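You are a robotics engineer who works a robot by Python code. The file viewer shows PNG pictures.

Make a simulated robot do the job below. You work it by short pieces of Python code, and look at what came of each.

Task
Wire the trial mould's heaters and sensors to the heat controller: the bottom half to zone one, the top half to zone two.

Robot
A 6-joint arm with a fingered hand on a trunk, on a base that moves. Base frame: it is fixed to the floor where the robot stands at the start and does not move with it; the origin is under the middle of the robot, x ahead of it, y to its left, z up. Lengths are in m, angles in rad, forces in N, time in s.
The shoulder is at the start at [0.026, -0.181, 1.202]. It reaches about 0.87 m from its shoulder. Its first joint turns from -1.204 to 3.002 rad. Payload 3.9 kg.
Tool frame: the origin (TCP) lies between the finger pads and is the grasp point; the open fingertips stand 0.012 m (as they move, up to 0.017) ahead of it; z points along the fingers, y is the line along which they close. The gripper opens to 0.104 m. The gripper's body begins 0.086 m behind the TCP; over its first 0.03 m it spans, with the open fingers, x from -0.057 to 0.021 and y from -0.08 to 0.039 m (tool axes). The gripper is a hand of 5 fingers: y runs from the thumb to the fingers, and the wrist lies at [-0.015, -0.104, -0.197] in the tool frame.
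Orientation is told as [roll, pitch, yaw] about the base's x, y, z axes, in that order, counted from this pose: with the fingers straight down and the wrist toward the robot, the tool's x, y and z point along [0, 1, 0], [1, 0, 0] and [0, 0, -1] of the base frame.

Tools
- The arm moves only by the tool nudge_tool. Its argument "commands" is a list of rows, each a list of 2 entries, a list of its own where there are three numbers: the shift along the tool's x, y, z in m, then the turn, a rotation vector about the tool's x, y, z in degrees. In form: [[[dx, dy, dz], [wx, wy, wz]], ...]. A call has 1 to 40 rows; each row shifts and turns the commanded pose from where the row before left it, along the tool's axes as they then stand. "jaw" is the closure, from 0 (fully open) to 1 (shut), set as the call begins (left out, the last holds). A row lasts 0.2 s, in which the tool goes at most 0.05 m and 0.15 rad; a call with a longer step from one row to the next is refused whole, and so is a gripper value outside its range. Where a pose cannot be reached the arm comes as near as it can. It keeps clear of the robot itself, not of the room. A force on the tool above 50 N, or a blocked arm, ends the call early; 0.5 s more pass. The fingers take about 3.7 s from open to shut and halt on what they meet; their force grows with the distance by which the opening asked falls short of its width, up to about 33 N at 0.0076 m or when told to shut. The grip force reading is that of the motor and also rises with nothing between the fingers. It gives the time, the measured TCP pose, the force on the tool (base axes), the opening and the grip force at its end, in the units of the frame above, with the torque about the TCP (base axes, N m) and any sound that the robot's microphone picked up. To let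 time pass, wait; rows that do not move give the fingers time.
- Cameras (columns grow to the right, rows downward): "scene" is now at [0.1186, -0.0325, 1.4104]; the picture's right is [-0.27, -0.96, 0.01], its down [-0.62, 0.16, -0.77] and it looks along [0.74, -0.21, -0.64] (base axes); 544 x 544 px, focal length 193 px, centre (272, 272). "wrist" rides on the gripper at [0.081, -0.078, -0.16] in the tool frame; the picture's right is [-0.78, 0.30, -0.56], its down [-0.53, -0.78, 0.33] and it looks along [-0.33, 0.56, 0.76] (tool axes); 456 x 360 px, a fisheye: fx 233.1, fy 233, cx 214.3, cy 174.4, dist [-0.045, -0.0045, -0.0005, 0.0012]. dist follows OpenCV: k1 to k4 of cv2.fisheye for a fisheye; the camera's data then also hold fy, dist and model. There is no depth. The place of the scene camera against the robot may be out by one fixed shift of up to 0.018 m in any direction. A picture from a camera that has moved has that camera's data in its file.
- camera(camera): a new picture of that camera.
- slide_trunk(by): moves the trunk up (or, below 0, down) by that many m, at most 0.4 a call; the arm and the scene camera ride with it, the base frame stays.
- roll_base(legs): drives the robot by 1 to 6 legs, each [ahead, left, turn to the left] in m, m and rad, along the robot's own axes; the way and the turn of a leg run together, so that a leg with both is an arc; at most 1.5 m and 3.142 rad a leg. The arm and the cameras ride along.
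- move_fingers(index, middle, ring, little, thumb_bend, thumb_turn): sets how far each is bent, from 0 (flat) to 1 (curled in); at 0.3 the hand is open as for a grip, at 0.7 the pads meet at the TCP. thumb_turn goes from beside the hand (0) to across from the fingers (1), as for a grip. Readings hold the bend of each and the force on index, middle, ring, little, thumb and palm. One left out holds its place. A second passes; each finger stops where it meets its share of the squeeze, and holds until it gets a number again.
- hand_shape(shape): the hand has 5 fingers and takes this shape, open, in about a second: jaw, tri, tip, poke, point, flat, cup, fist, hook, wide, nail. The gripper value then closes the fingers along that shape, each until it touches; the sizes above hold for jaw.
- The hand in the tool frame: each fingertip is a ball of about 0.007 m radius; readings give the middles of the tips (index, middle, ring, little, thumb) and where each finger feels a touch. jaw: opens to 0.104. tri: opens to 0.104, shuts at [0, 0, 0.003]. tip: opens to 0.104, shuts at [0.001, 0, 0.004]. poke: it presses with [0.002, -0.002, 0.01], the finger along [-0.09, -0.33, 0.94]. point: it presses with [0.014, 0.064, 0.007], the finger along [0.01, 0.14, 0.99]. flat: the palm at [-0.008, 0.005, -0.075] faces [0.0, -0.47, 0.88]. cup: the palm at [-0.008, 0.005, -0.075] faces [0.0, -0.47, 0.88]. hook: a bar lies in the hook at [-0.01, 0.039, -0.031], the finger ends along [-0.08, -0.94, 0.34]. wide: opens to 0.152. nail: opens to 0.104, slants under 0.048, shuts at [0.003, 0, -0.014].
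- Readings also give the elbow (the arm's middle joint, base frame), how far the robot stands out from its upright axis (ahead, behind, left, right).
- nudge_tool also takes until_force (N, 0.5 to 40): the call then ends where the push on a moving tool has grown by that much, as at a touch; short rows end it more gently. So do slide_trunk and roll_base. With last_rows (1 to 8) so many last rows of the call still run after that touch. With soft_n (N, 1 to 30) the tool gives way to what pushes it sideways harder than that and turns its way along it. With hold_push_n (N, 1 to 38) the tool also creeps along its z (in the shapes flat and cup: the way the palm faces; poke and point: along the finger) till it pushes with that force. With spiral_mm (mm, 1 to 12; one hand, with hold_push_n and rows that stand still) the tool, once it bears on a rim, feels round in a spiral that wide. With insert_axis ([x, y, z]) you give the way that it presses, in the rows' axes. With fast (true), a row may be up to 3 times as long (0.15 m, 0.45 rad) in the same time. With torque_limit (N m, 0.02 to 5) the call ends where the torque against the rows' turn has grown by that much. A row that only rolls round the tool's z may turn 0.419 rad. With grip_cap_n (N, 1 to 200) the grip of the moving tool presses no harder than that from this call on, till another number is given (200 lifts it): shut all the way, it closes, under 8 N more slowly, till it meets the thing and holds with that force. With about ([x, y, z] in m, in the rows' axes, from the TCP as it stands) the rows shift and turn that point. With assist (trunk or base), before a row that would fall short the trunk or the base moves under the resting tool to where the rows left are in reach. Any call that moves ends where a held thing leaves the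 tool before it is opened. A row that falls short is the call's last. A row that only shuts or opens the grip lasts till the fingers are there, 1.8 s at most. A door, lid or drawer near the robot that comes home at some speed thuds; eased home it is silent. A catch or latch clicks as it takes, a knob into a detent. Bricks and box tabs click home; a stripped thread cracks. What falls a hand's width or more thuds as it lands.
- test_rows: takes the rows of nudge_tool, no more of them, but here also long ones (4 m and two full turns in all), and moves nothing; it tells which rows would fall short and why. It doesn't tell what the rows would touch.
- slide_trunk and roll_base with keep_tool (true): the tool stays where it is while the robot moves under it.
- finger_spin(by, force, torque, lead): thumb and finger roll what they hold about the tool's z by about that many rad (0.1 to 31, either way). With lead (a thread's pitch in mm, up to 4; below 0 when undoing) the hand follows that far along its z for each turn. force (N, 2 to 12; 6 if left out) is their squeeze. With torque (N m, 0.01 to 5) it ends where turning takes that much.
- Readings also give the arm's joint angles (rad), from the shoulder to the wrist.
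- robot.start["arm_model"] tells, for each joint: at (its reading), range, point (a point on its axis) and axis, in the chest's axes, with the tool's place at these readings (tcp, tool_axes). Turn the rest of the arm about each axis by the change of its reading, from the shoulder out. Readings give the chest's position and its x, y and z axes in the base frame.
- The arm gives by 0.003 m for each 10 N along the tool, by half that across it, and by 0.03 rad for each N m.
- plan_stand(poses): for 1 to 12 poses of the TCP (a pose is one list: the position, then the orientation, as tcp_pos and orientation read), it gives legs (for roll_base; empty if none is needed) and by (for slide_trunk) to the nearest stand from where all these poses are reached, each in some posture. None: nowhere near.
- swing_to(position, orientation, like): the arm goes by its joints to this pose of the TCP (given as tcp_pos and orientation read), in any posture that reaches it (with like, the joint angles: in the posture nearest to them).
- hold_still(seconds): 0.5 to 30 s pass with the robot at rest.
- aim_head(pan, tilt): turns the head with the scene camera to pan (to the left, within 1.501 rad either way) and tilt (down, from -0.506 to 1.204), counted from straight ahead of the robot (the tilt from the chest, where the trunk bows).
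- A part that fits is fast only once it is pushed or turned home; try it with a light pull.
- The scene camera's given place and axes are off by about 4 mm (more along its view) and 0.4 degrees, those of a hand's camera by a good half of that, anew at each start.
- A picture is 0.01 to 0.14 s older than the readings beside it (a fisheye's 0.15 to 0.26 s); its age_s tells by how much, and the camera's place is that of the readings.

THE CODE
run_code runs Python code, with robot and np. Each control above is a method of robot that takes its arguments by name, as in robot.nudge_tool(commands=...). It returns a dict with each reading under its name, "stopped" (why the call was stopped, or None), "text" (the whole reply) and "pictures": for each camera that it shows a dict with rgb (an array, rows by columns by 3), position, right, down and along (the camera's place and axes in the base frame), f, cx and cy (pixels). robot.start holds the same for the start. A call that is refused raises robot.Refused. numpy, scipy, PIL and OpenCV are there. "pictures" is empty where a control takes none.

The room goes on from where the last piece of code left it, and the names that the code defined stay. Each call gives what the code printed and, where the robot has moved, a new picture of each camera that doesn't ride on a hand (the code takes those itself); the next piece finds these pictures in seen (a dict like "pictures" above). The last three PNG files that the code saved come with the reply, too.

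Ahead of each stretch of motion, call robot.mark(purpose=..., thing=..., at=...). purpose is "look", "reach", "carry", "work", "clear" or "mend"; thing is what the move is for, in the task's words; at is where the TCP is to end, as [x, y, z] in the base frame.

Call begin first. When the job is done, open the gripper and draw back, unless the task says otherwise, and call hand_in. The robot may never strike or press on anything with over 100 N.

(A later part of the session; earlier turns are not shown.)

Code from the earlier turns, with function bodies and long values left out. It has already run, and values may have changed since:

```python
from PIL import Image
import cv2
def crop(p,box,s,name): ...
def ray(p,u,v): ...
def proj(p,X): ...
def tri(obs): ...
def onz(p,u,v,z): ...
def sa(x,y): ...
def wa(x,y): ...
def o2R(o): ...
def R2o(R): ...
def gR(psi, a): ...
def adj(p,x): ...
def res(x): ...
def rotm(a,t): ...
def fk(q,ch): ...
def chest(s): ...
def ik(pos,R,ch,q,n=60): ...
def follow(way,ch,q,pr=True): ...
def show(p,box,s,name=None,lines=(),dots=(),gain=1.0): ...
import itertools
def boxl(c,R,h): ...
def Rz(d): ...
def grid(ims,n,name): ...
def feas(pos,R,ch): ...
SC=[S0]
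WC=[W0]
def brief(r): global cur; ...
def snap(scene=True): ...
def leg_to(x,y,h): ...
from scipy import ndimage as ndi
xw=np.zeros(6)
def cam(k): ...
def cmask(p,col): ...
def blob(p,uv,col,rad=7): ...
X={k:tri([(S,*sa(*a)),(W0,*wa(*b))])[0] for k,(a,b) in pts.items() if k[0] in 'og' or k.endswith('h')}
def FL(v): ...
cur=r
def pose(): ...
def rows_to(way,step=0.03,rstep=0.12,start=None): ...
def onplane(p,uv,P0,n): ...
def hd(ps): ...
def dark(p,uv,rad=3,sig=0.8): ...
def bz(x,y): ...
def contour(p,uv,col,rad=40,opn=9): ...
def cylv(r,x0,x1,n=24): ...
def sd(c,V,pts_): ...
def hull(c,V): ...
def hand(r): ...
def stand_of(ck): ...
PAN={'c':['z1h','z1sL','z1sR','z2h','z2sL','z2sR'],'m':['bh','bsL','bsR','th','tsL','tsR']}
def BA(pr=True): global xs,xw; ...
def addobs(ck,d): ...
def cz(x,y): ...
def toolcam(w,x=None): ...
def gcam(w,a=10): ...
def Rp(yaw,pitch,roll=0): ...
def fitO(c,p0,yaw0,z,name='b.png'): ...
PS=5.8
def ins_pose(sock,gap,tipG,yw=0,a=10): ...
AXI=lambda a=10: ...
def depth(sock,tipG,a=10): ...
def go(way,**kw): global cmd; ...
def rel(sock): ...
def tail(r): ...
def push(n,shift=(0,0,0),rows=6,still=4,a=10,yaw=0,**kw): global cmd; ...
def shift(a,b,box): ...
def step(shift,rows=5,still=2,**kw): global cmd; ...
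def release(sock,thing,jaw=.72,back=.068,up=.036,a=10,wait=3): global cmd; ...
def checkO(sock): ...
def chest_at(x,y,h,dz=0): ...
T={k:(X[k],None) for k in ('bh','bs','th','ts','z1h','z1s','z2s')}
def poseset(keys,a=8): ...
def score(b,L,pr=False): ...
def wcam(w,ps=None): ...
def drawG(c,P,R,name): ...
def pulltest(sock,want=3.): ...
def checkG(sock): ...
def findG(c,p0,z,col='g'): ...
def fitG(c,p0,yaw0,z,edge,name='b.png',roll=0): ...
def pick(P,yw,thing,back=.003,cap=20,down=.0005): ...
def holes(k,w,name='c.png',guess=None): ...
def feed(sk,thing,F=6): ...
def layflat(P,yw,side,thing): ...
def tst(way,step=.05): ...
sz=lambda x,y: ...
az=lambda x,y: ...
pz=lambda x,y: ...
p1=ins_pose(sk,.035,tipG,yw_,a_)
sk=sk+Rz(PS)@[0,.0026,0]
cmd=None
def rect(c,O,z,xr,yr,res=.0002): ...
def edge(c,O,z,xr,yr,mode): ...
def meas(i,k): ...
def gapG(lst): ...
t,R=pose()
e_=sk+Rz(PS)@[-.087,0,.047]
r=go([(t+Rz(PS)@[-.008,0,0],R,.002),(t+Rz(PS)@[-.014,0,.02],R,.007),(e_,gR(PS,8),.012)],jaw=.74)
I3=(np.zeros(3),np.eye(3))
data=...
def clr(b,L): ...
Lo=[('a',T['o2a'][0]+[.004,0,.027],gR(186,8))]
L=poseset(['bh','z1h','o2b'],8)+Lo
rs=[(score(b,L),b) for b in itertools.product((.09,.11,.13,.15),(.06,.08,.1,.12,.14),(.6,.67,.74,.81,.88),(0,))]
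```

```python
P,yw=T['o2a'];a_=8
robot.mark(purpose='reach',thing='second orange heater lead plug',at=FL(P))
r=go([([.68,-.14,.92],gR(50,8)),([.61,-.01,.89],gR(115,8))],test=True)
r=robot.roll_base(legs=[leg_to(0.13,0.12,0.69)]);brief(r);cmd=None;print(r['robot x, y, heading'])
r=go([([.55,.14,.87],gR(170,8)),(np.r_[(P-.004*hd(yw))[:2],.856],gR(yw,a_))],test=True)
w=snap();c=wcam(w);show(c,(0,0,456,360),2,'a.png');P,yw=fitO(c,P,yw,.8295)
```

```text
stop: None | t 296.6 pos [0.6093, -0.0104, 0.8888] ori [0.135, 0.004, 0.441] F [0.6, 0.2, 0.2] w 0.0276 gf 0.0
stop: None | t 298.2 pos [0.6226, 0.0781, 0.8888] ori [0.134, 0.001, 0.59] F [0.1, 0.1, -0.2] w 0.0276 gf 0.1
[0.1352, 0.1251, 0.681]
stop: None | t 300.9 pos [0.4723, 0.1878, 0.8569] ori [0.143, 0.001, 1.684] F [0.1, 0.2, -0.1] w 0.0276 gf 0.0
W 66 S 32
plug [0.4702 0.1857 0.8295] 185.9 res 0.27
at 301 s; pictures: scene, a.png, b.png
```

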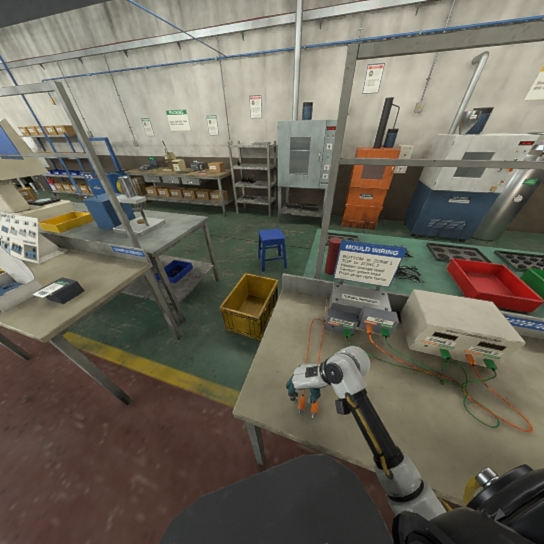

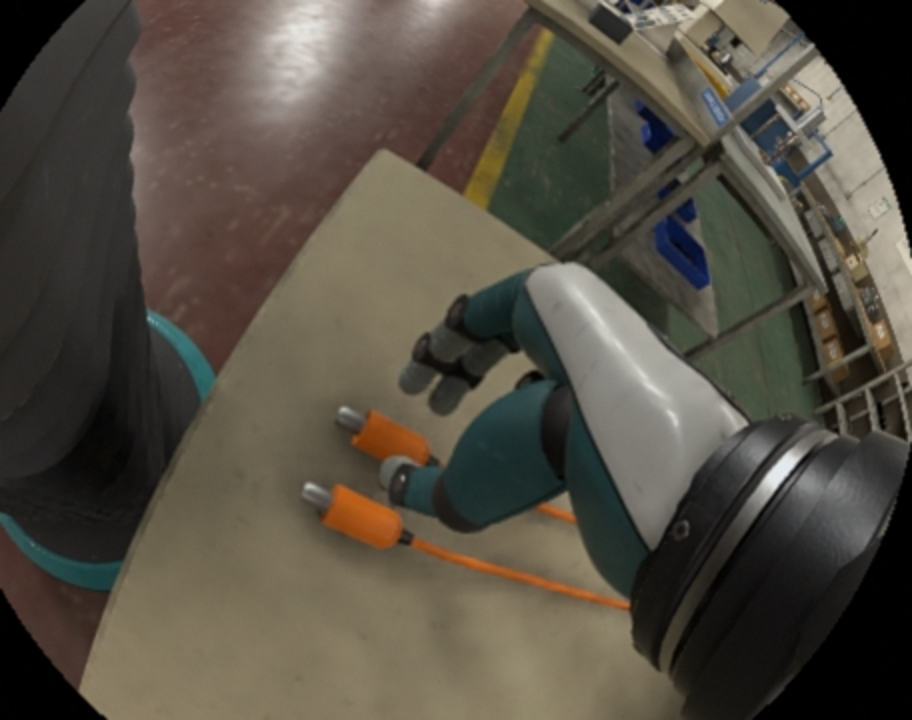

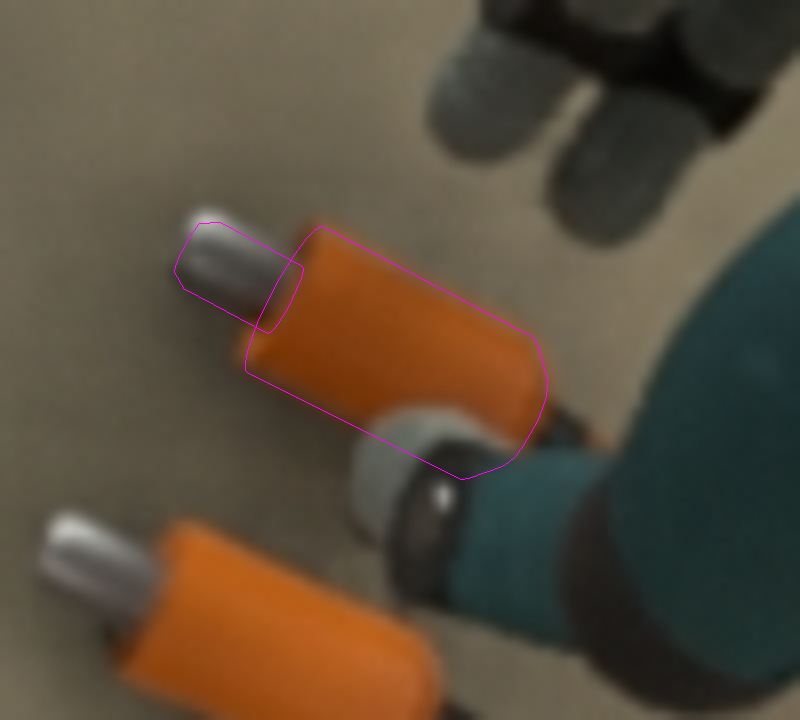

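```python
pick(P+[0,.0005,0],185,'second orange heater lead plug',back=.004,cap=22);zg=cur['tcp_pos'][2]
w=snap(False);P,yw=fitO(gcam(w,a_),[.005,0.001],0,-.004,'c.png');tipG=P+.029*hd(yw)
pre=ins_pose(X['z1h'],.075,tipG,1,a_)
way=[([.49,.18,.86],gR(182,a_),.008),([.57,.11,.895],gR(150,a_)),([.66,-.0,.915],gR(85,a_)),([.71,-.13,.91],gR(25,a_)),(pre[0]+[0,0,.022],pre[1])]
print(tst(way+[ins_pose(X['z1h'],.02,tipG,1,a_),ins_pose(X['z1h'],-.04,tipG,1,a_)]),len(rows_to(way)))
follow([('',np.array(w_[0]),w_[1]) for w_ in way],chest(cur),cur['joint angles'])
```

```text
stop: stopped in row 12: the force on the tool changed by as much as was asked; the commanded pose now lies on the row's line, as far along as the tool got | t 303.8 pos [0.4746, 0.1863, 0.8324] ori [0.143, -0.001, 1.658] F [0.1, -1.1, 1.6] w 0.0276 gf 0.0
ff [0.1, 1.5, 0.0, 0.0, 0.0, 0.0] tips [[0.0091, 0.0212, 0.0042], [-0.0085, 0.0193, 0.0036], [0.0007, -0.022, 0.0032]] touch [None, [-0.0125, 0.0178, 0.0117], None, None, None] T [0.02, -0.01, 0.0] None
stop: None | t 306.0 pos [0.4744, 0.1865, 0.8322] ori [0.143, -0.001, 1.658] F [-0.5, 0.2, -0.1] w 0.0127 gf 22.4
ff [10.5, 10.2, 0.0, 0.1, 20.0, 0.0] tips [[0.0096, 0.0134, 0.0034], [-0.0085, 0.0127, 0.0034], [-0.0002, -0.0156, 0.0026]] touch [[0.0083, 0.0092, 0.0046], [-0.011, 0.0085, 0.0042], None, None, [-0.0006, -0.0106, 0.0033]] T [0.01, -0.02, 0.0] None
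W 67 S 32
plug [ 0.0047  0.0009 -0.004 ] 1.4 res 0.72
(32, 'every row is in reach') 32
 [-0.22  0.32  0.    2.14  0.84 -1.47 -0.64] err 0.000 0.000 elbow [ 0.29 -0.11  1.01]
 [-0.45  0.83  0.    2.21  0.8  -0.92  0.12] err 0.000 0.000 elbow [ 0.35 -0.24  1.11]
 [-0.71  1.16  0.    2.14  0.13 -1.    1.73] err 0.000 0.000 elbow [ 0.4  -0.28  1.21]
 [-0.45  1.06  0.    1.91  0.34 -1.57  2.25] err 0.000 0.000 elbow [ 0.4  -0.26  1.17]
 [-0.45  1.1   0.    1.72  0.5  -1.58  2.46] err 0.000 0.000 elbow [ 0.41 -0.26  1.18]
at 306 s; pictures: scene, c.png
```

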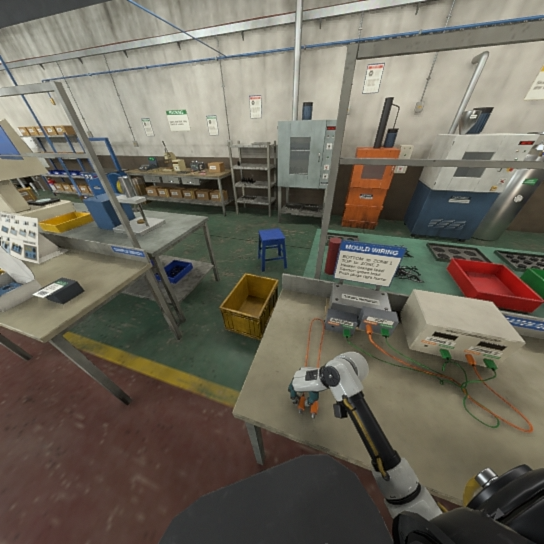

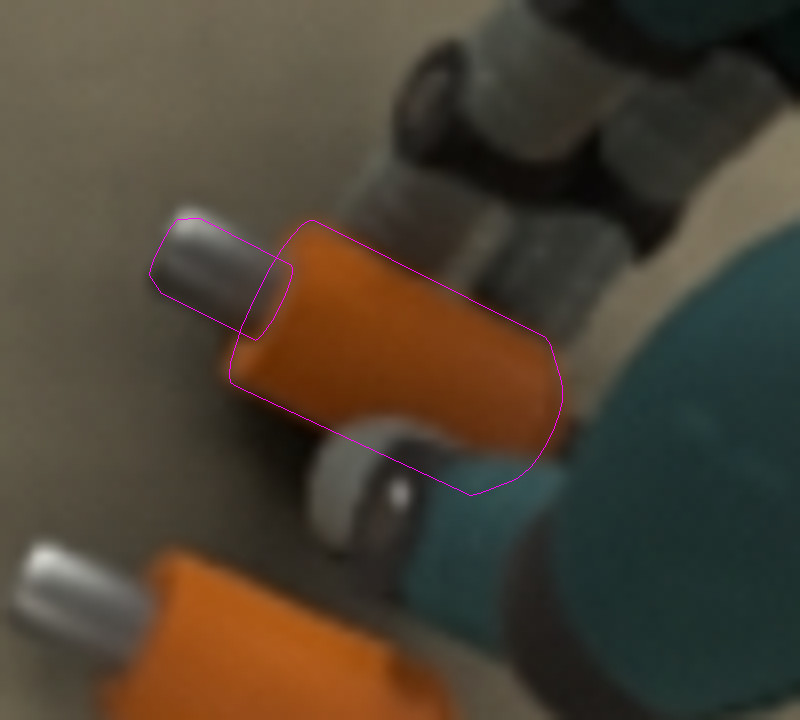

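```python
for mid in ([([.52,.09,.885],gR(140,a_)),([.61,-.03,.905],gR(65,a_)),([.69,-.14,.905],gR(20,a_))],[([.54,.10,.885],gR(135,a_)),([.63,-.02,.905],gR(62,a_)),([.70,-.14,.905],gR(20,a_))],way[1:4]):
    way2=[([.482,.175,.86],gR(180,a_),.008)]+mid+[way[-1]];s_=tst(way2);print(s_)
    if s_[1].startswith('every'):break
robot.mark(purpose='carry',thing='heater lead plug to zone one',at=FL(ins_pose(X['z1h'],.01,tipG,0,a_)[0]))
r=go(way2,test=True);hand(r);tail(r)
w=snap();c=cam(('W',len(WC)-1));show(c,(20,60,300,290),4,'a.png',dots=[X[k] for k in PAN['c']]);P,yw=fitO(gcam(w,a_),P,yw,-.004);show(SC[-1],(270,295,540,450),4,'c.png')
```

```text
(27, 'every row is in reach')
stop: None | t 312.8 pos [0.7139, -0.2037, 0.8907] ori [0.145, 0.005, -1.49] F [0.2, 0.6, 0.6] w 0.0118 gf 22.2
rebased by [-0.0019  0.0006  0.0015]
ff [10.3, 10.1, 0.0, 0.0, 20.4, 0.1] tips [[0.0096, 0.0134, 0.0034], [-0.0074, 0.013, 0.0047], [-0.0002, -0.0156, 0.0026]] touch [[0.0088, 0.0086, 0.0044], [-0.0076, 0.0084, 0.0041], None, None, [0.0005, -0.0093, 0.003]] T [0.01, 0.03, 0.02] None
[]
W 68 S 33
plug [ 0.005   0.0014 -0.004 ] 2.4 res 0.59
at 313 s; pictures: scene, a.png, b.png, c.png
```

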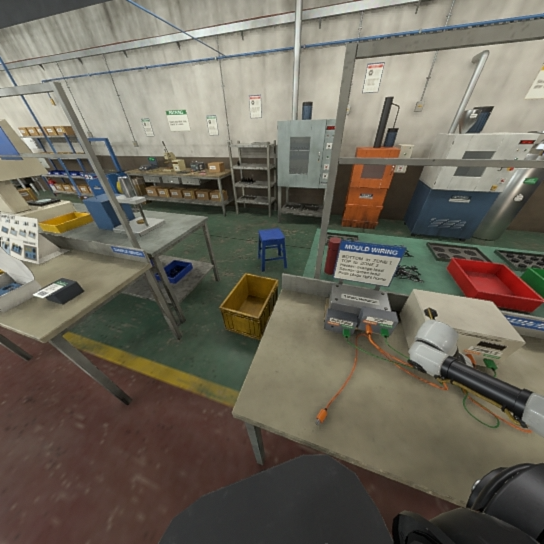

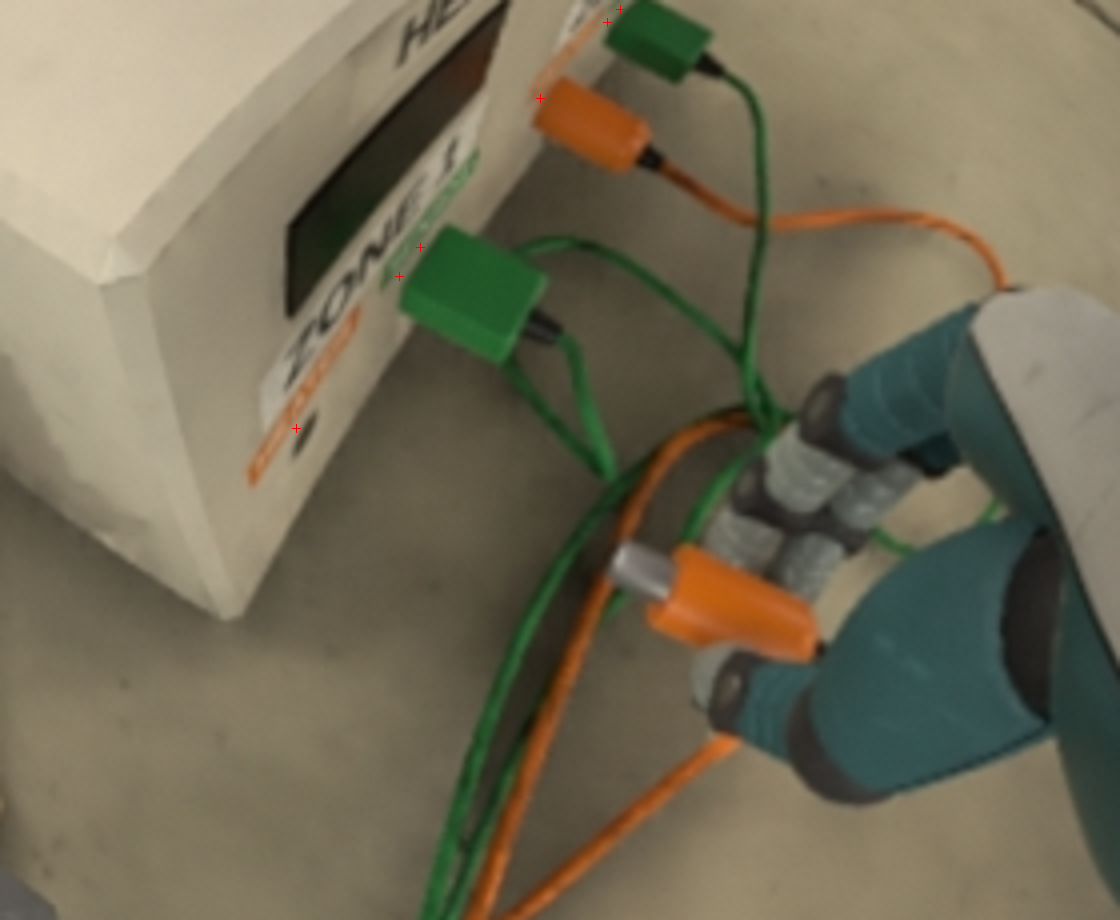

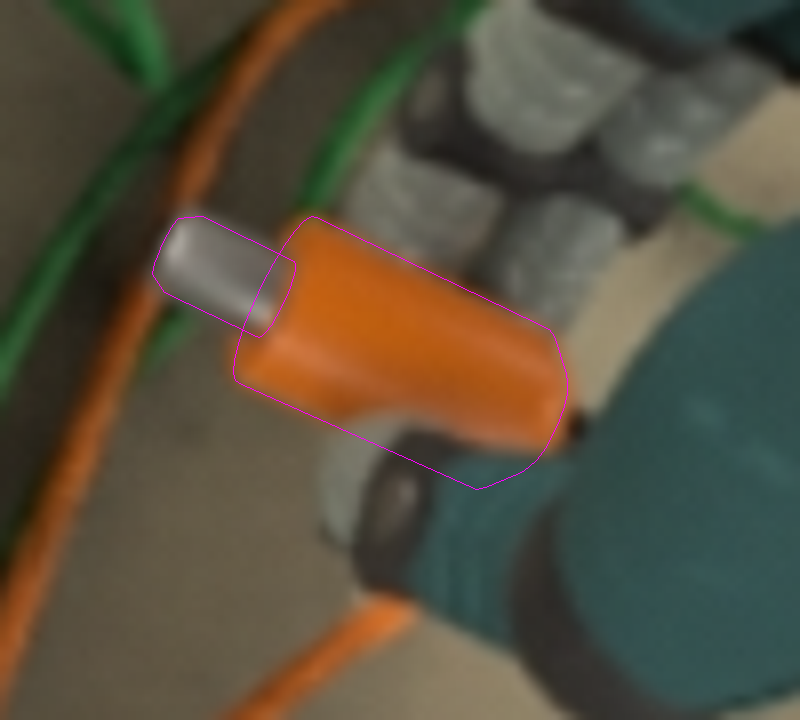

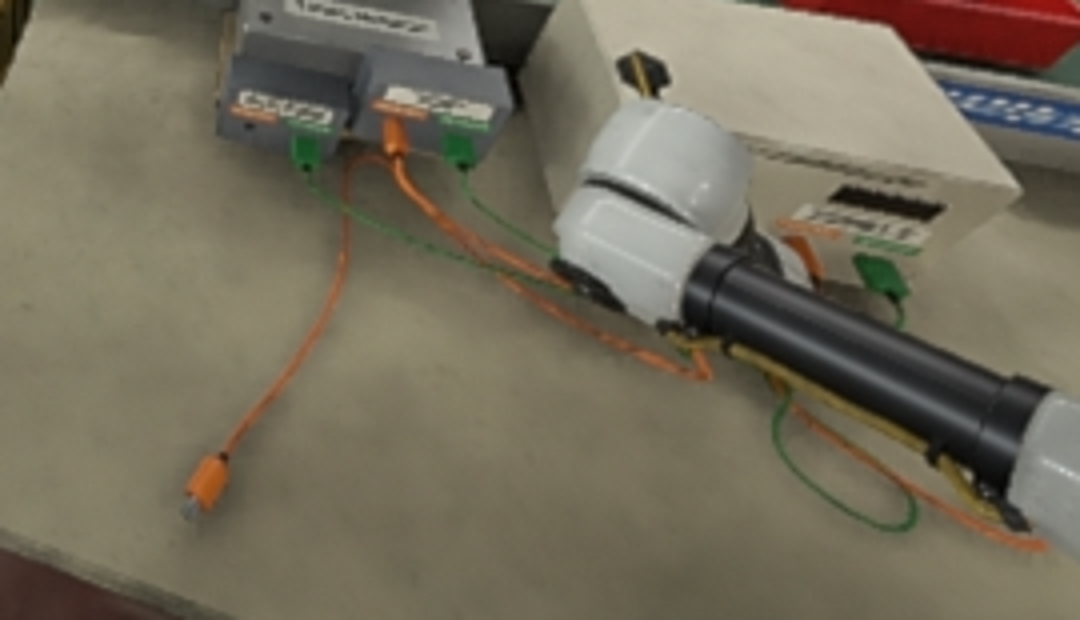

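```python
def holeH(k,w,guess):
    c=adj(w,xw);u,v=proj(c,X[k])+guess;g=np.asarray(w['rgb']).astype(float)[...,0]
    bg=cv2.morphologyEx(g,cv2.MORPH_CLOSE,np.ones((7,7)));d=(bg-g)/bg
    a=proj(c,X[k]+.001*hd(PS+90))-proj(c,X[k]);a/=np.linalg.norm(a);yy,xx=np.mgrid[:g.shape[0],:g.shape[1]]
    m=(abs((xx-u)*a[0]+(yy-v)*a[1])<9)&(abs((xx-u)*a[1]-(yy-v)*a[0])<2.5);d=d*m;d=np.clip(d-.45*d.max(),0,None)
    m=np.array([(d*xx).sum(),(d*yy).sum()])/d.sum();out=[]
    for cc in (c,wcam(w)):
        Q=onz(cc,*m,X[k][2]);out.append(Q);print(m-[u,v],'offset mm',(Rz(PS).T@(Q-X[k])*1000).round(1))
    return np.mean(out,0)
sk=holeH('z1h',w,np.array([2,1.4]));sk=.65*sk+.35*X['z1h'];yw_=1.5;tipG=np.array([.0342,.002,-.004])
assert np.linalg.norm(sk-X['z1h'])<.003
robot.mark(purpose='work',thing='heater lead plug into zone one',at=FL(ins_pose(sk,-.013,tipG,yw_,a_)[0]))
p1=ins_pose(sk,.035,tipG,yw_,a_)
r=go([(p1[0]+[0,0,.014],p1[1],.015),ins_pose(sk,.017,tipG,yw_,a_)+(.008,),ins_pose(sk,.007,tipG,yw_,a_)+(.005,)],test=True);depth(sk,tipG,a_)
r=go([ins_pose(sk,.003,tipG,yw_,a_)+(.002,),ins_pose(sk,-.017,tipG,yw_,a_)+(.0014,)],until_force=8);d=depth(sk,tipG,a_);hand(r);tail(r)
```

```text
code129:4: RuntimeWarning: invalid value encountered in divide
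  bg=cv2.morphologyEx(g,cv2.MORPH_CLOSE,np.ones((7,7)));d=(bg-g)/bg
[nan nan] offset mm [nan nan nan]
[nan nan] offset mm [nan nan nan]
Traceback (most recent call last):
  File "code129", line 12, in <module>
    assert np.linalg.norm(sk-X['z1h'])<.003
           ^^^^^^^^^^^^^^^^^^^^^^^^^^^^^^^^
AssertionError
at 313 s; pictures: none, as the robot has not moved
```

```python
def holeH(k,w,guess):
    c=adj(w,xw);u,v=proj(c,X[k])+guess;g=np.asarray(w['rgb']).astype(float)[...,0]
    bg=cv2.morphologyEx(g,cv2.MORPH_CLOSE,np.ones((7,7)));d=(bg-g)/(bg+1)
    a=proj(c,X[k]+.001*hd(PS+90))-proj(c,X[k]);a/=np.linalg.norm(a);yy,xx=np.mgrid[:g.shape[0],:g.shape[1]]
    m=(abs((xx-u)*a[0]+(yy-v)*a[1])<9)&(abs((xx-u)*a[1]-(yy-v)*a[0])<2.5);d=d*m;d=np.clip(d-.45*d.max(),0,None)
    m=np.array([(d*xx).sum(),(d*yy).sum()])/d.sum();out=[]
    for cc in (c,wcam(w)):
        Q=onz(cc,*m,X[k][2]);out.append(Q);print(m-[u,v],'offset mm',(Rz(PS).T@(Q-X[k])*1000).round(1))
    return np.mean(out,0)
sk=holeH('z1h',w,np.array([2,1.4]));sk=.65*sk+.35*X['z1h']
assert np.linalg.norm(sk-X['z1h'])<.003
robot.mark(purpose='work',thing='heater lead plug into zone one',at=FL(ins_pose(sk,-.013,tipG,yw_,a_)[0]))
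p1=ins_pose(sk,.035,tipG,yw_,a_)
r=go([(p1[0]+[0,0,.014],p1[1],.015),ins_pose(sk,.017,tipG,yw_,a_)+(.008,),ins_pose(sk,.007,tipG,yw_,a_)+(.005,)],test=True);depth(sk,tipG,a_)
r=go([ins_pose(sk,.003,tipG,yw_,a_)+(.002,),ins_pose(sk,-.017,tipG,yw_,a_)+(.0014,)],until_force=8);d=depth(sk,tipG,a_);hand(r);tail(r)
```

```text
[0.1843 0.0756] offset mm [-2.6  0.2  0. ]
[0.1843 0.0756] offset mm [-0.4  0.8  0. ]
stop: None | t 315.4 pos [0.7839, -0.1974, 0.868] ori [0.14, -0.007, -1.491] F [0.6, -0.1, -0.6] w 0.0117 gf 22.2
tip rel socket (in,left,up) mm [-5.1 -0.2  0.8] F [ 0.6 -0.2 -0.6] []
stop: stopped in row 14: the force on the tool changed by as much as was asked; the commanded pose now lies on the row's line, as far along as the tool got | t 318.8 pos [0.7975, -0.1966, 0.8673] ori [0.135, -0.006, -1.489] F [-5.7, -0.2, 0.9] w 0.0117 gf 22.0
tip rel socket (in,left,up) mm [ 8.5 -0.7 -0.1] F [-5.7  0.4  0.9] []
ff [10.3, 11.3, 0.0, 0.1, 22.7, 0.1] tips [[0.0091, 0.0124, 0.0044], [-0.0065, 0.0127, 0.0021], [-0.0005, -0.0157, 0.0031]] touch [[0.0085, 0.0088, 0.0038], [-0.0077, 0.0089, 0.0029], None, None, [-0.0004, -0.0101, 0.0027]] T [-0.02, -0.03, 0.03] None
["stopped in row 14: the force on the tool changed by as much as was asked; the commanded pose now lies on the row's line, as far along as the tool got"]
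at 319 s; pictures: scene
```

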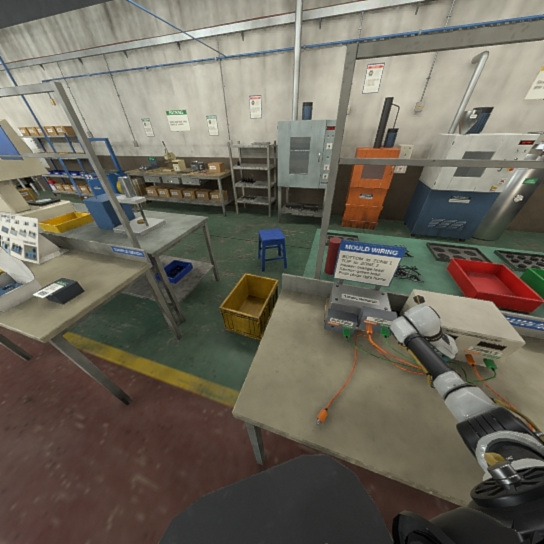

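```python
rel(sk)
r=step((.017,.0035,0),rows=8,jaw=1.0,grip_cap_n=31);rel(sk)
```

```text
TCP rel socket mm [-25.7  -2.    4.1] F [-5.7  0.4  0.9]
stop: None | t 320.9 pos [0.8049, -0.196, 0.8686] ori [0.12, -0.009, -1.509] F [-24.5, -6.1, 4.2] w 0.0097 gf 31.3
ff [14.5, 18.0, 0.0, 0.0, 31.2, 0.0] tips [[0.0101, 0.0102, 0.0023], [-0.0052, 0.013, 0.0026], [-0.0062, -0.0145, 0.0019]] touch [[0.0089, 0.0074, 0.0037], [-0.0053, 0.0093, 0.0031], None, None, [-0.0053, -0.0099, 0.002]] T [-0.03, 0.05, -0.23] None
['mean force: [-25.26, -5.07, 4.59]']
TCP rel socket mm [-18.3  -2.2   5.4] F [-25.   -3.6   4.2]
at 321 s; pictures: scene
```

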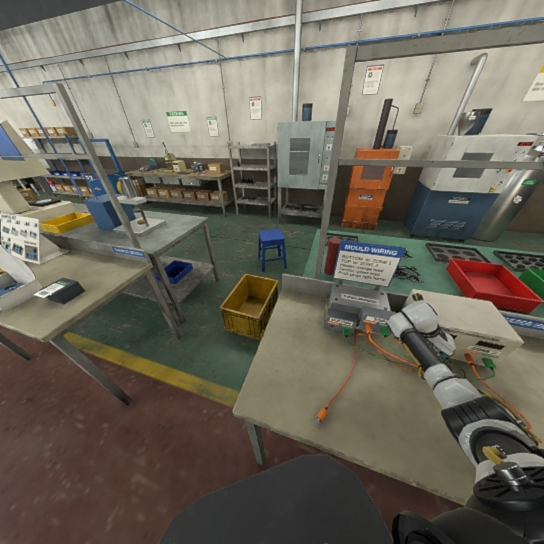

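```python
r=step((.005,.0035,0),rows=5,jaw=1.0,grip_cap_n=200);rel(sk)
```

```text
stop: None | t 322.4 pos [0.8112, -0.1944, 0.868] ori [0.133, -0.011, -1.505] F [-19.1, -11.0, 5.0] w 0.0112 gf 33.3
ff [28.8, 24.3, 0.0, 0.0, 33.4, 0.0] tips [[0.0025, 0.0125, 0.0039], [-0.0069, 0.0138, 0.0029], [-0.0097, -0.0129, 0.0004]] touch [[0.0007, 0.0113, 0.0046], [-0.005, 0.0122, 0.0034], None, None, [-0.0091, -0.0099, 0.0018]] T [0.1, -0.2, -0.15] None
['mean force: [-18.98, -10.5, 4.96]', 'heard: snap']
TCP rel socket mm [-11.9  -1.2   4.8] F [-20.1  -9.    5. ]
at 322 s; pictures: scene
```

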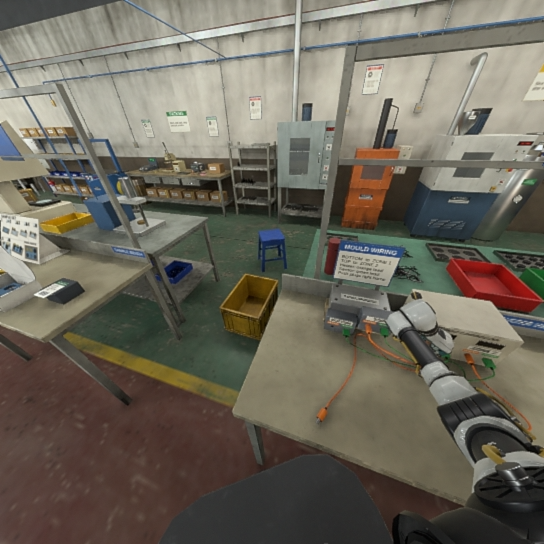

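```python
d=pulltest(sk,7)
if d<.005:
    release(sk,'heater lead plug in zone one',jaw=.72,back=.085,up=.05,a=8,wait=3);c=checkO(sk)
    def gapO(lst):
        ims=[]
        for i,k in lst:
            c=cam(('W',i));im=rect(c,X[k],X[k][2]+.0055,(-.042,.008),(-.024,.024),.000125)[0];im=im/np.percentile(im,99)*255
            ims.append(Image.fromarray(np.clip(im,0,255).astype(np.uint8)))
            im,xs_,_=rect(c,X[k],X[k][2]+.019,(-.006,.006),(-.023,-.015),.0001);pf=im.mean(1);s=pf[:,0]-pf[:,1];lab=xs_[ndi.gaussian_filter1d(s,3).argmax()]*1000
            print(k,i,'label',round(lab,1),'back-label',[round(edge(c,X[k],X[k][2]+.004,(-.040,-.026),y_,'c')-lab,1) for y_ in ((-.002,.002),(.003,.005))])
        grid(ims,3,'c.png')
    n=len(WC)-1;gapO([(n,'z1h'),(n,'z2h'),(16,'z2h'),(65,'z2h'),(23,'th'),(50,'th')])
```

```text
TCP rel socket mm [-11.9  -1.2   4.8] F [-20.1  -9.    5. ]
stop: None | t 323.8 pos [0.8096, -0.1928, 0.8689] ori [0.142, -0.005, -1.496] F [6.0, -2.6, 0.3] w 0.0109 gf 33.2
ff [27.3, 17.2, 0.1, 0.0, 30.7, 0.1] tips [[0.0025, 0.0125, 0.0039], [-0.0069, 0.0138, 0.0029], [-0.0059, -0.0149, 0.0023]] touch [[0.0022, 0.0106, 0.0042], [-0.0046, 0.0112, 0.003], None, None, [-0.0062, -0.0092, 0.0018]] T [-0.03, -0.05, -0.04] None
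['mean force: [5.68, -2.3, 0.66]']
TCP rel socket mm [-13.3   0.5   5.7] F [ 5.7 -3.2  0.3]
stop: None | t 328.9 pos [0.7336, -0.201, 0.9125] ori [0.138, -0.001, -1.468] F [0.9, 0.0, -0.6] w 0.0311 gf 0.0
[]
W 69 S 34
z1h 69 label -0.9 back-label [np.float64(-35.3), np.float64(-35.1)]
z2h 69 label -0.6 back-label [np.float64(-35.0), np.float64(-34.6)]
z2h 16 label -2.0 back-label [np.float64(-34.3), np.float64(-34.0)]
z2h 65 label -0.3 back-label [np.float64(-34.4), np.float64(-34.8)]
th 23 label 2.1 back-label [np.float64(-34.8), np.float64(-34.6)]
th 50 label -0.5 back-label [np.float64(-35.3), np.float64(-35.2)]
at 329 s; pictures: scene, a.png, b.png, c.png
```

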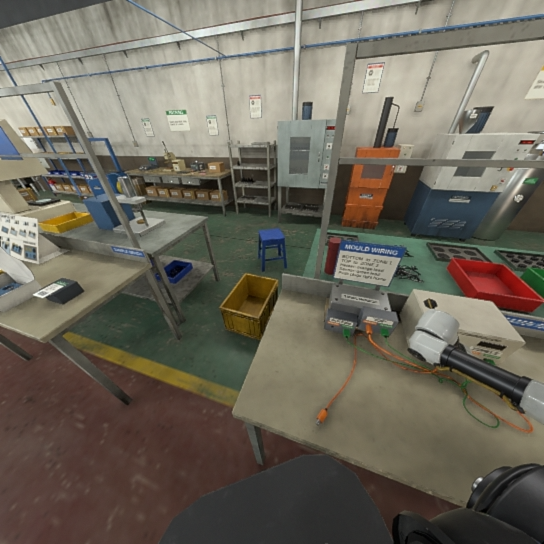

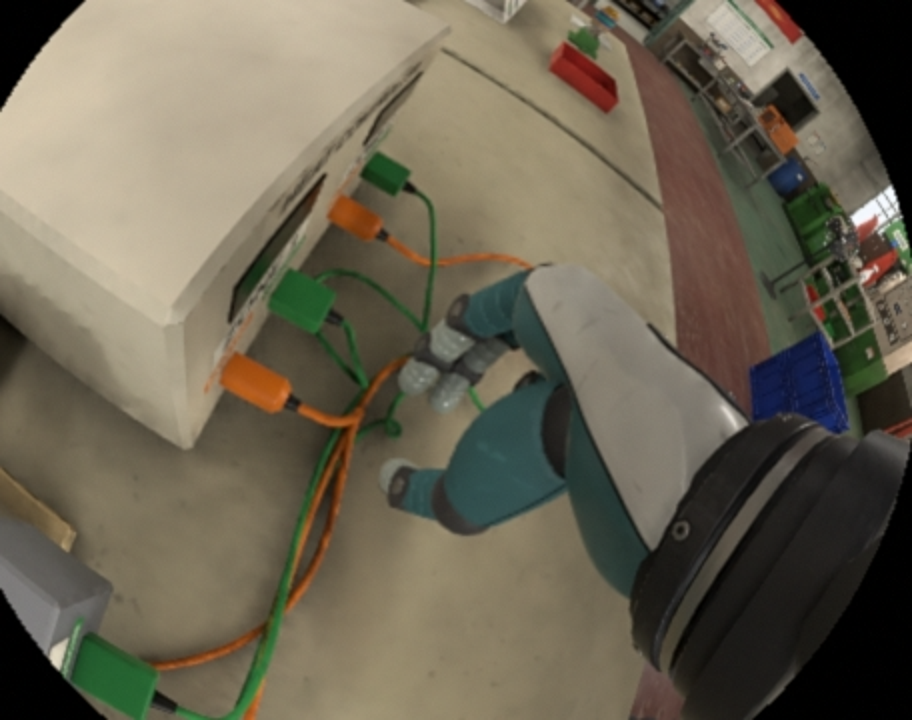

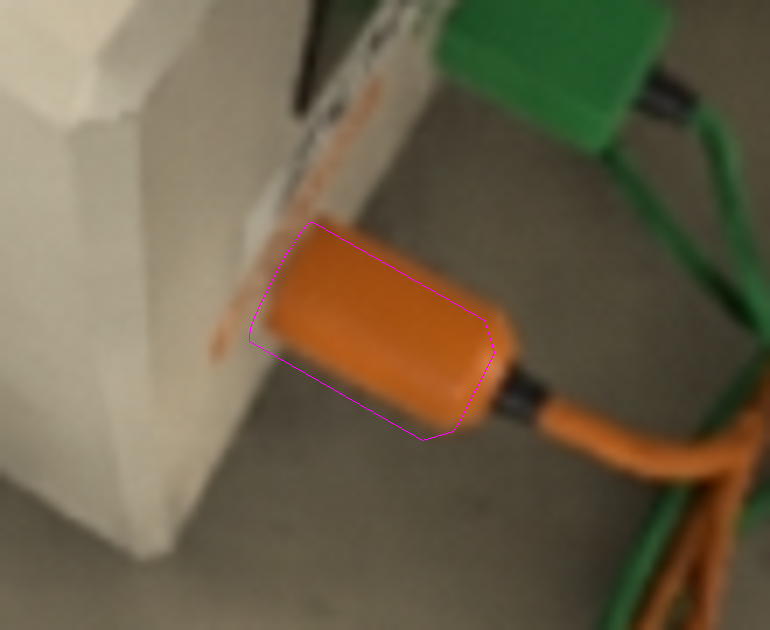

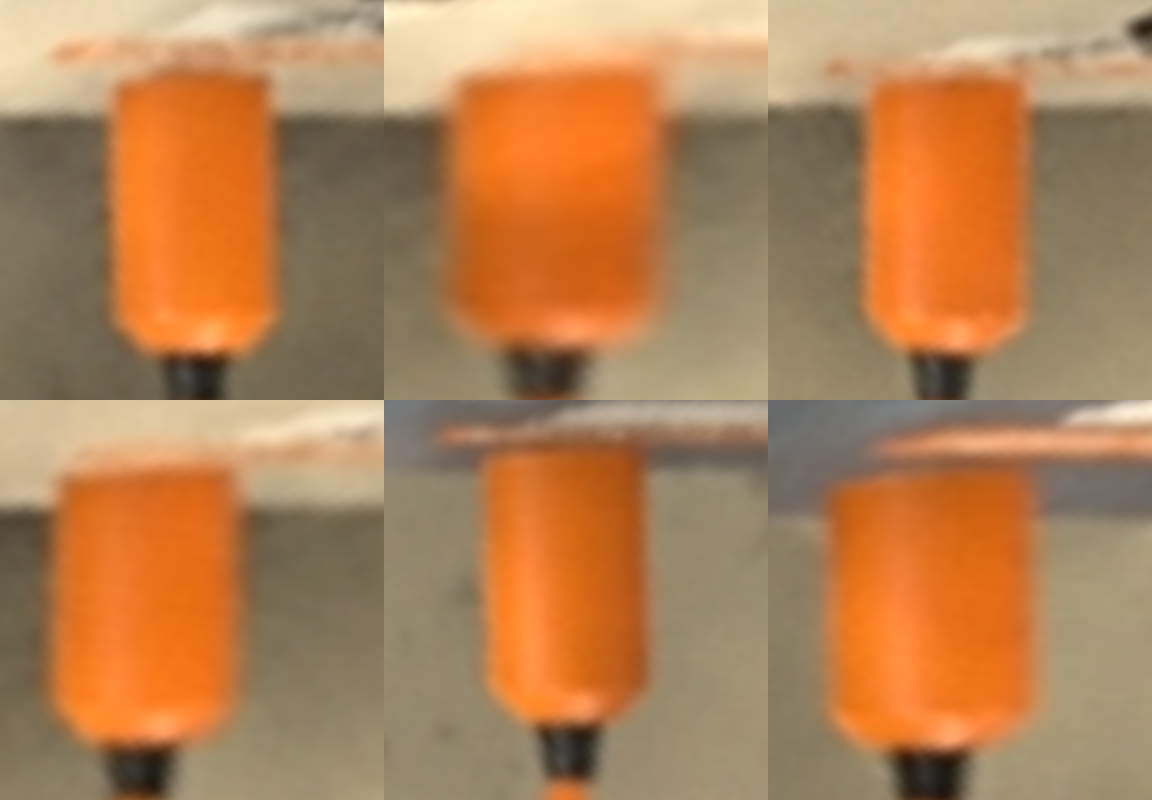

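```python
for k in ('z1h','z1s','z2h'):meas(69,k)
s=cam(('S',len(SC)-1));P=onz(s,*blob(s,np.array([321.5,414.5]),'o'),.8295);d=onz(s,317.5,422,.8295)-onz(s,325.6,408.8,.8295);yw=np.degrees(np.arctan2(d[1],d[0]))%360;print(P,yw)
a_=7
robot.mark(purpose='reach',thing='other plug of the zone one heater lead',at=FL(P))
way=[([.69,-.11,.92],gR(35,8)),([.62,.02,.90],gR(95,8)),([.55,.10,.875],gR(150,8)),(np.r_[(P-.004*hd(yw))[:2],.856],gR(yw,a_))];print(tst(way))
r=go(way,test=True)
w=snap();c=wcam(w);show(c,(0,0,456,360),2,'a.png');P,yw=fitO(c,findG(c,P,.8295,'o'),yw,.8295)
```

```text
69 z1h front -2.0 back -36.1 panel foot [np.float64(-0.6), np.float64(-0.5)]
69 z1s front -2.2 back -33.6 panel foot [np.float64(-0.4), np.float64(-0.2)]
69 z2h front -1.2 back -35.4 panel foot [np.float64(-0.4), np.float64(-7.2)]
[0.4613 0.1133 0.8295] 159.93712599950607
(21, "would fall short: row 2, 6 (row 2: the arm can't take that pose from this posture; short by 0.016 m and 0.087 rad; another posture of the arm reaches the last pose; with ")
TEST: would fall short: row 2, 4 (row 2: the arm can't take that pose from this posture; short by 0.008 m and 0.052 rad; another posture of the arm reaches the last pose; with assist the robot looks for a place from which the rows are in reach)
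fingertips at the last pose, as now bent (base frame): [[0.463, 0.135, 0.855], [0.48, 0.13, 0.853], [0.492, 0.095, 0.91], [0.504, 0.089, 0.914], [0.456, 0.091, 0.854]]
Traceback (most recent call last):
  File "code134", line 7, in <module>
    r=go(way,test=True)
  File "code37", line 6, in go
    r=_go(way,**kw)
  File "code26", line 8, in go
    if not tr.startswith('every row is in reach'): print('TEST:',tr); raise Exception('rows fall short')
                                                                      ^^^^^^^^^^^^^^^^^^^^^^^^^^^^^^^^^^
Exception: rows fall short
at 329 s; pictures: scene
```

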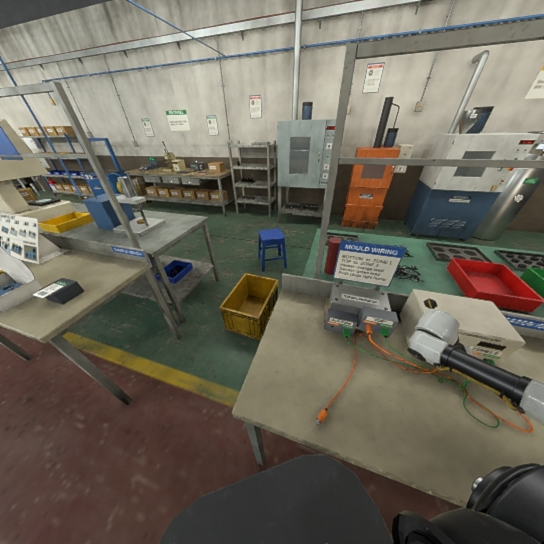

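```python
def rearpush(sk,L,thing,lat=0.,F=22):
    B=sk+Rz(PS)@[-L,lat,0];R=gR(PS-21,9);off=R@np.array([.0045,-.0005,.0035]);g=B-.012*hd(PS)-off
    robot.mark(purpose='work',thing=thing,at=FL(g+.005*hd(PS)))
    r=go([(g+Rz(PS)@[-.004,0,.02],R,.01),(g,R,.005)],test=True,jaw=.83);rel(sk);hand(r)
    t,R=cmd
    r=go([(t+Rz(PS)@[.002,0,0],R,.0007),(t+Rz(PS)@[.025,.003,-.0005],R,.0015)],jaw=.96,grip_cap_n=20,until_force=F);rel(sk);hand(r);tail(r)
    t,R=pose();e_=sk+Rz(PS)@[-.082,0,.047]
    robot.mark(purpose='clear',thing=thing,at=FL(e_))
    r=go([(t+Rz(PS)@[-.008,0,0],R,.002),(t+Rz(PS)@[-.014,0,.02],R,.007),(e_,gR(PS,8),.012)],jaw=.73)
c=wcam(WC[-1]);Pq,_=fitO(c,X['z1h']-.018*hd(PS),PS,.8632,None);o_=Rz(PS).T@(Pq-sk);print(o_)
rearpush(sk,.034,'heater lead plug into zone one',lat=float(np.clip(o_[1]*.5,-.001,.001)))
c=checkO(sk);n=len(WC)-1;gapO([(69,'z1h'),(n,'z1h'),(n,'z2h')])
for k in ('z1h','z1s','z2h'):meas(n,k)
```

```text
plug [ 0.8063 -0.1944  0.8632] 7.0 res 0.29
[-0.0167 -0.0007 -0.    ]
stop: None | t 331.8 pos [0.7731, -0.1979, 0.8659] ori [0.157, 0.004, -1.833] F [0.7, 1.0, 0.4] w 0.0169 gf 0.0
TCP rel socket mm [-50.1  -0.8   2.7] F [0.8 0.9 0.4]
ff [0.1, 0.0, 0.0, 0.0, 0.1, 0.0] tips [[0.0079, 0.0155, 0.0039], [-0.0093, 0.0145, 0.002], [-0.0002, -0.0174, 0.0033]] touch None T [0.0, 0.01, 0.04] None
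stop: None | t 336.5 pos [0.7895, -0.1931, 0.8656] ori [0.144, -0.002, -1.837] F [-12.1, -2.5, 0.7] w 0.0022 gf 0.9
TCP rel socket mm [-33.3   2.3   2.4] F [-12.3  -1.3   0.7]
ff [2.6, 1.2, 0.0, 0.0, 7.9, 0.0] tips [[0.0095, 0.0115, 0.0046], [-0.0098, 0.0113, 0.0046], [-0.008, -0.0077, 0.0021]] touch [[0.0088, 0.0074, 0.0039], [-0.0087, 0.0058, 0.0027], None, None, [-0.0044, -0.0051, 0.0021]] T [0.02, 0.02, 0.03] None
[]
stop: None | t 340.7 pos [0.741, -0.2007, 0.9104] ori [0.133, 0.003, -1.468] F [0.5, 0.0, 0.4] w 0.0263 gf 0.1
W 70 S 35
z1h 69 label -0.9 back-label [np.float64(-35.3), np.float64(-35.1)]
z1h 70 label -0.8 back-label [np.float64(-34.4), np.float64(-34.4)]
z2h 70 label -0.2 back-label [np.float64(-34.8), np.float64(-35.1)]
70 z1h front -0.5 back -35.1 panel foot [np.float64(-0.4), np.float64(-0.6)]
70 z1s front -2.1 back -32.8 panel foot [np.float64(-0.2), np.float64(-0.4)]
70 z2h front 0.6 back -34.9 panel foot [np.float64(-0.5), np.float64(3.2)]
at 341 s; pictures: scene, a.png, b.png, c.png
```

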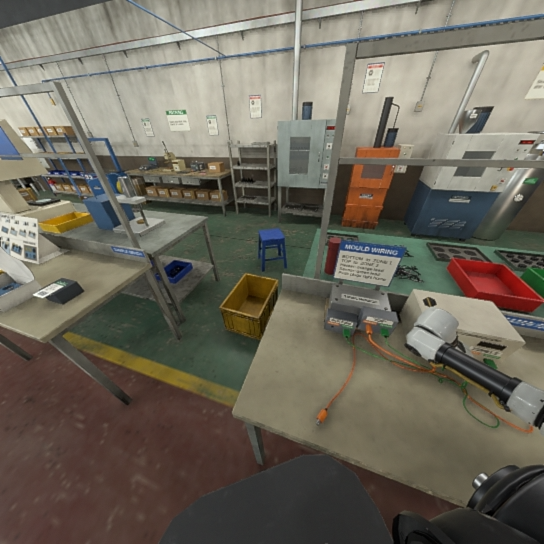

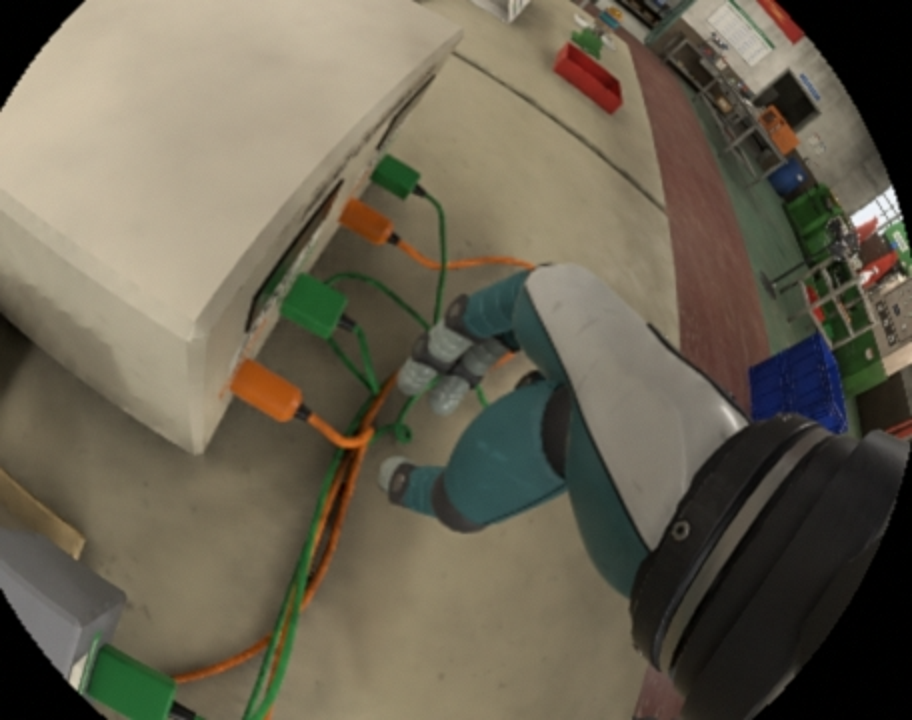

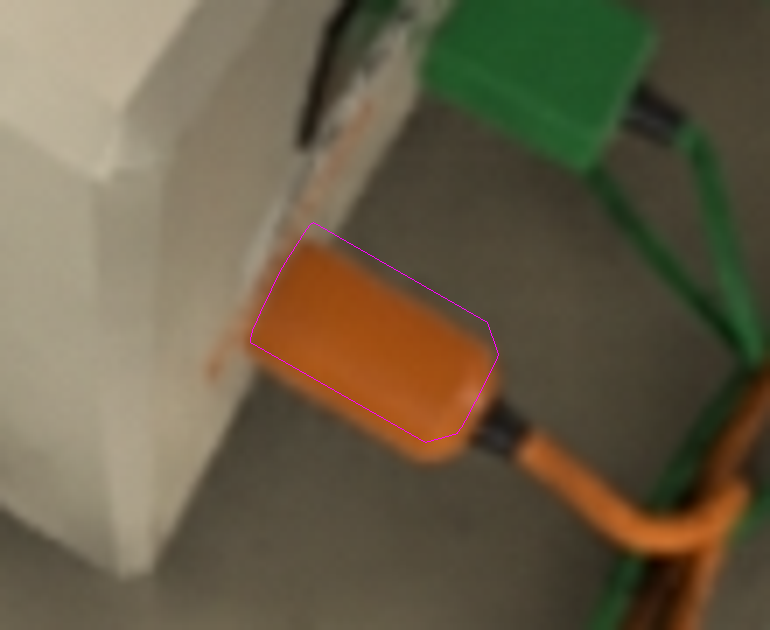

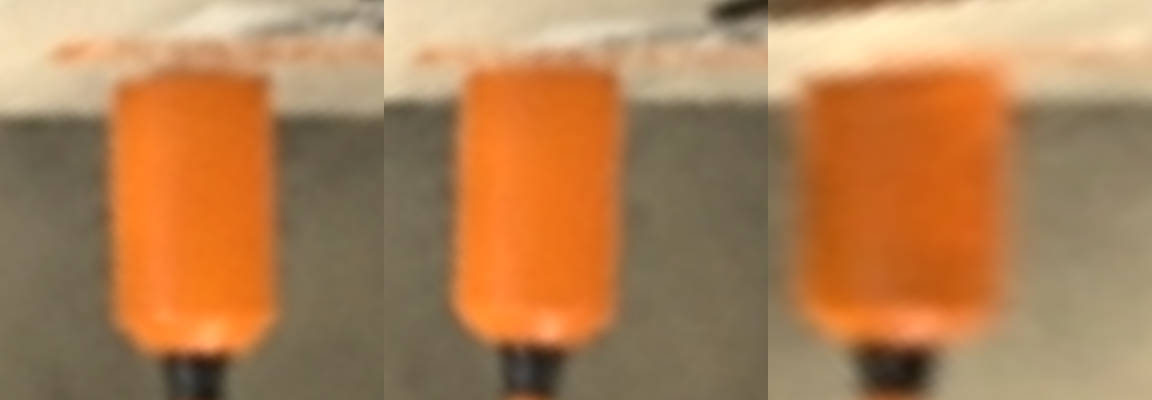

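```python
P=np.array([.463,.115,.8295]);yw=162.;a_=7
robot.mark(purpose='reach',thing='other plug of the zone one heater lead',at=FL(P))
for mid in ([([.71,-.13,.905],gR(16,8)),([.64,-.0,.90],gR(68,8)),([.54,.10,.875],gR(135,8))],[([.715,-.10,.912],gR(12,8)),([.64,.02,.90],gR(75,8)),([.55,.10,.875],gR(140,8))]):
    way=mid+[(np.r_[(P-.004*hd(yw))[:2],.856],gR(yw,a_))];s_=tst(way,.03);print(s_)
    if s_[1].startswith('every'):break
r=go(way,test=True,jaw=.70)
w=snap();c=wcam(w);show(c,(0,0,456,360),2,'a.png');P,yw=fitO(c,findG(c,P,.8295,'o'),yw,.8295)
```

```text
(23, 'every row is in reach')
stop: None | t 346.7 pos [0.4673, 0.1161, 0.8576] ori [0.121, 0.0, 1.254] F [0.7, -0.7, 0.8] w 0.0295 gf 0.0
rebased by [0.0005 0.0023 0.0016]
W 71 S 36
plug [0.4618 0.1194 0.8295] 159.0 res 0.35
at 347 s; pictures: scene, a.png, b.png
```

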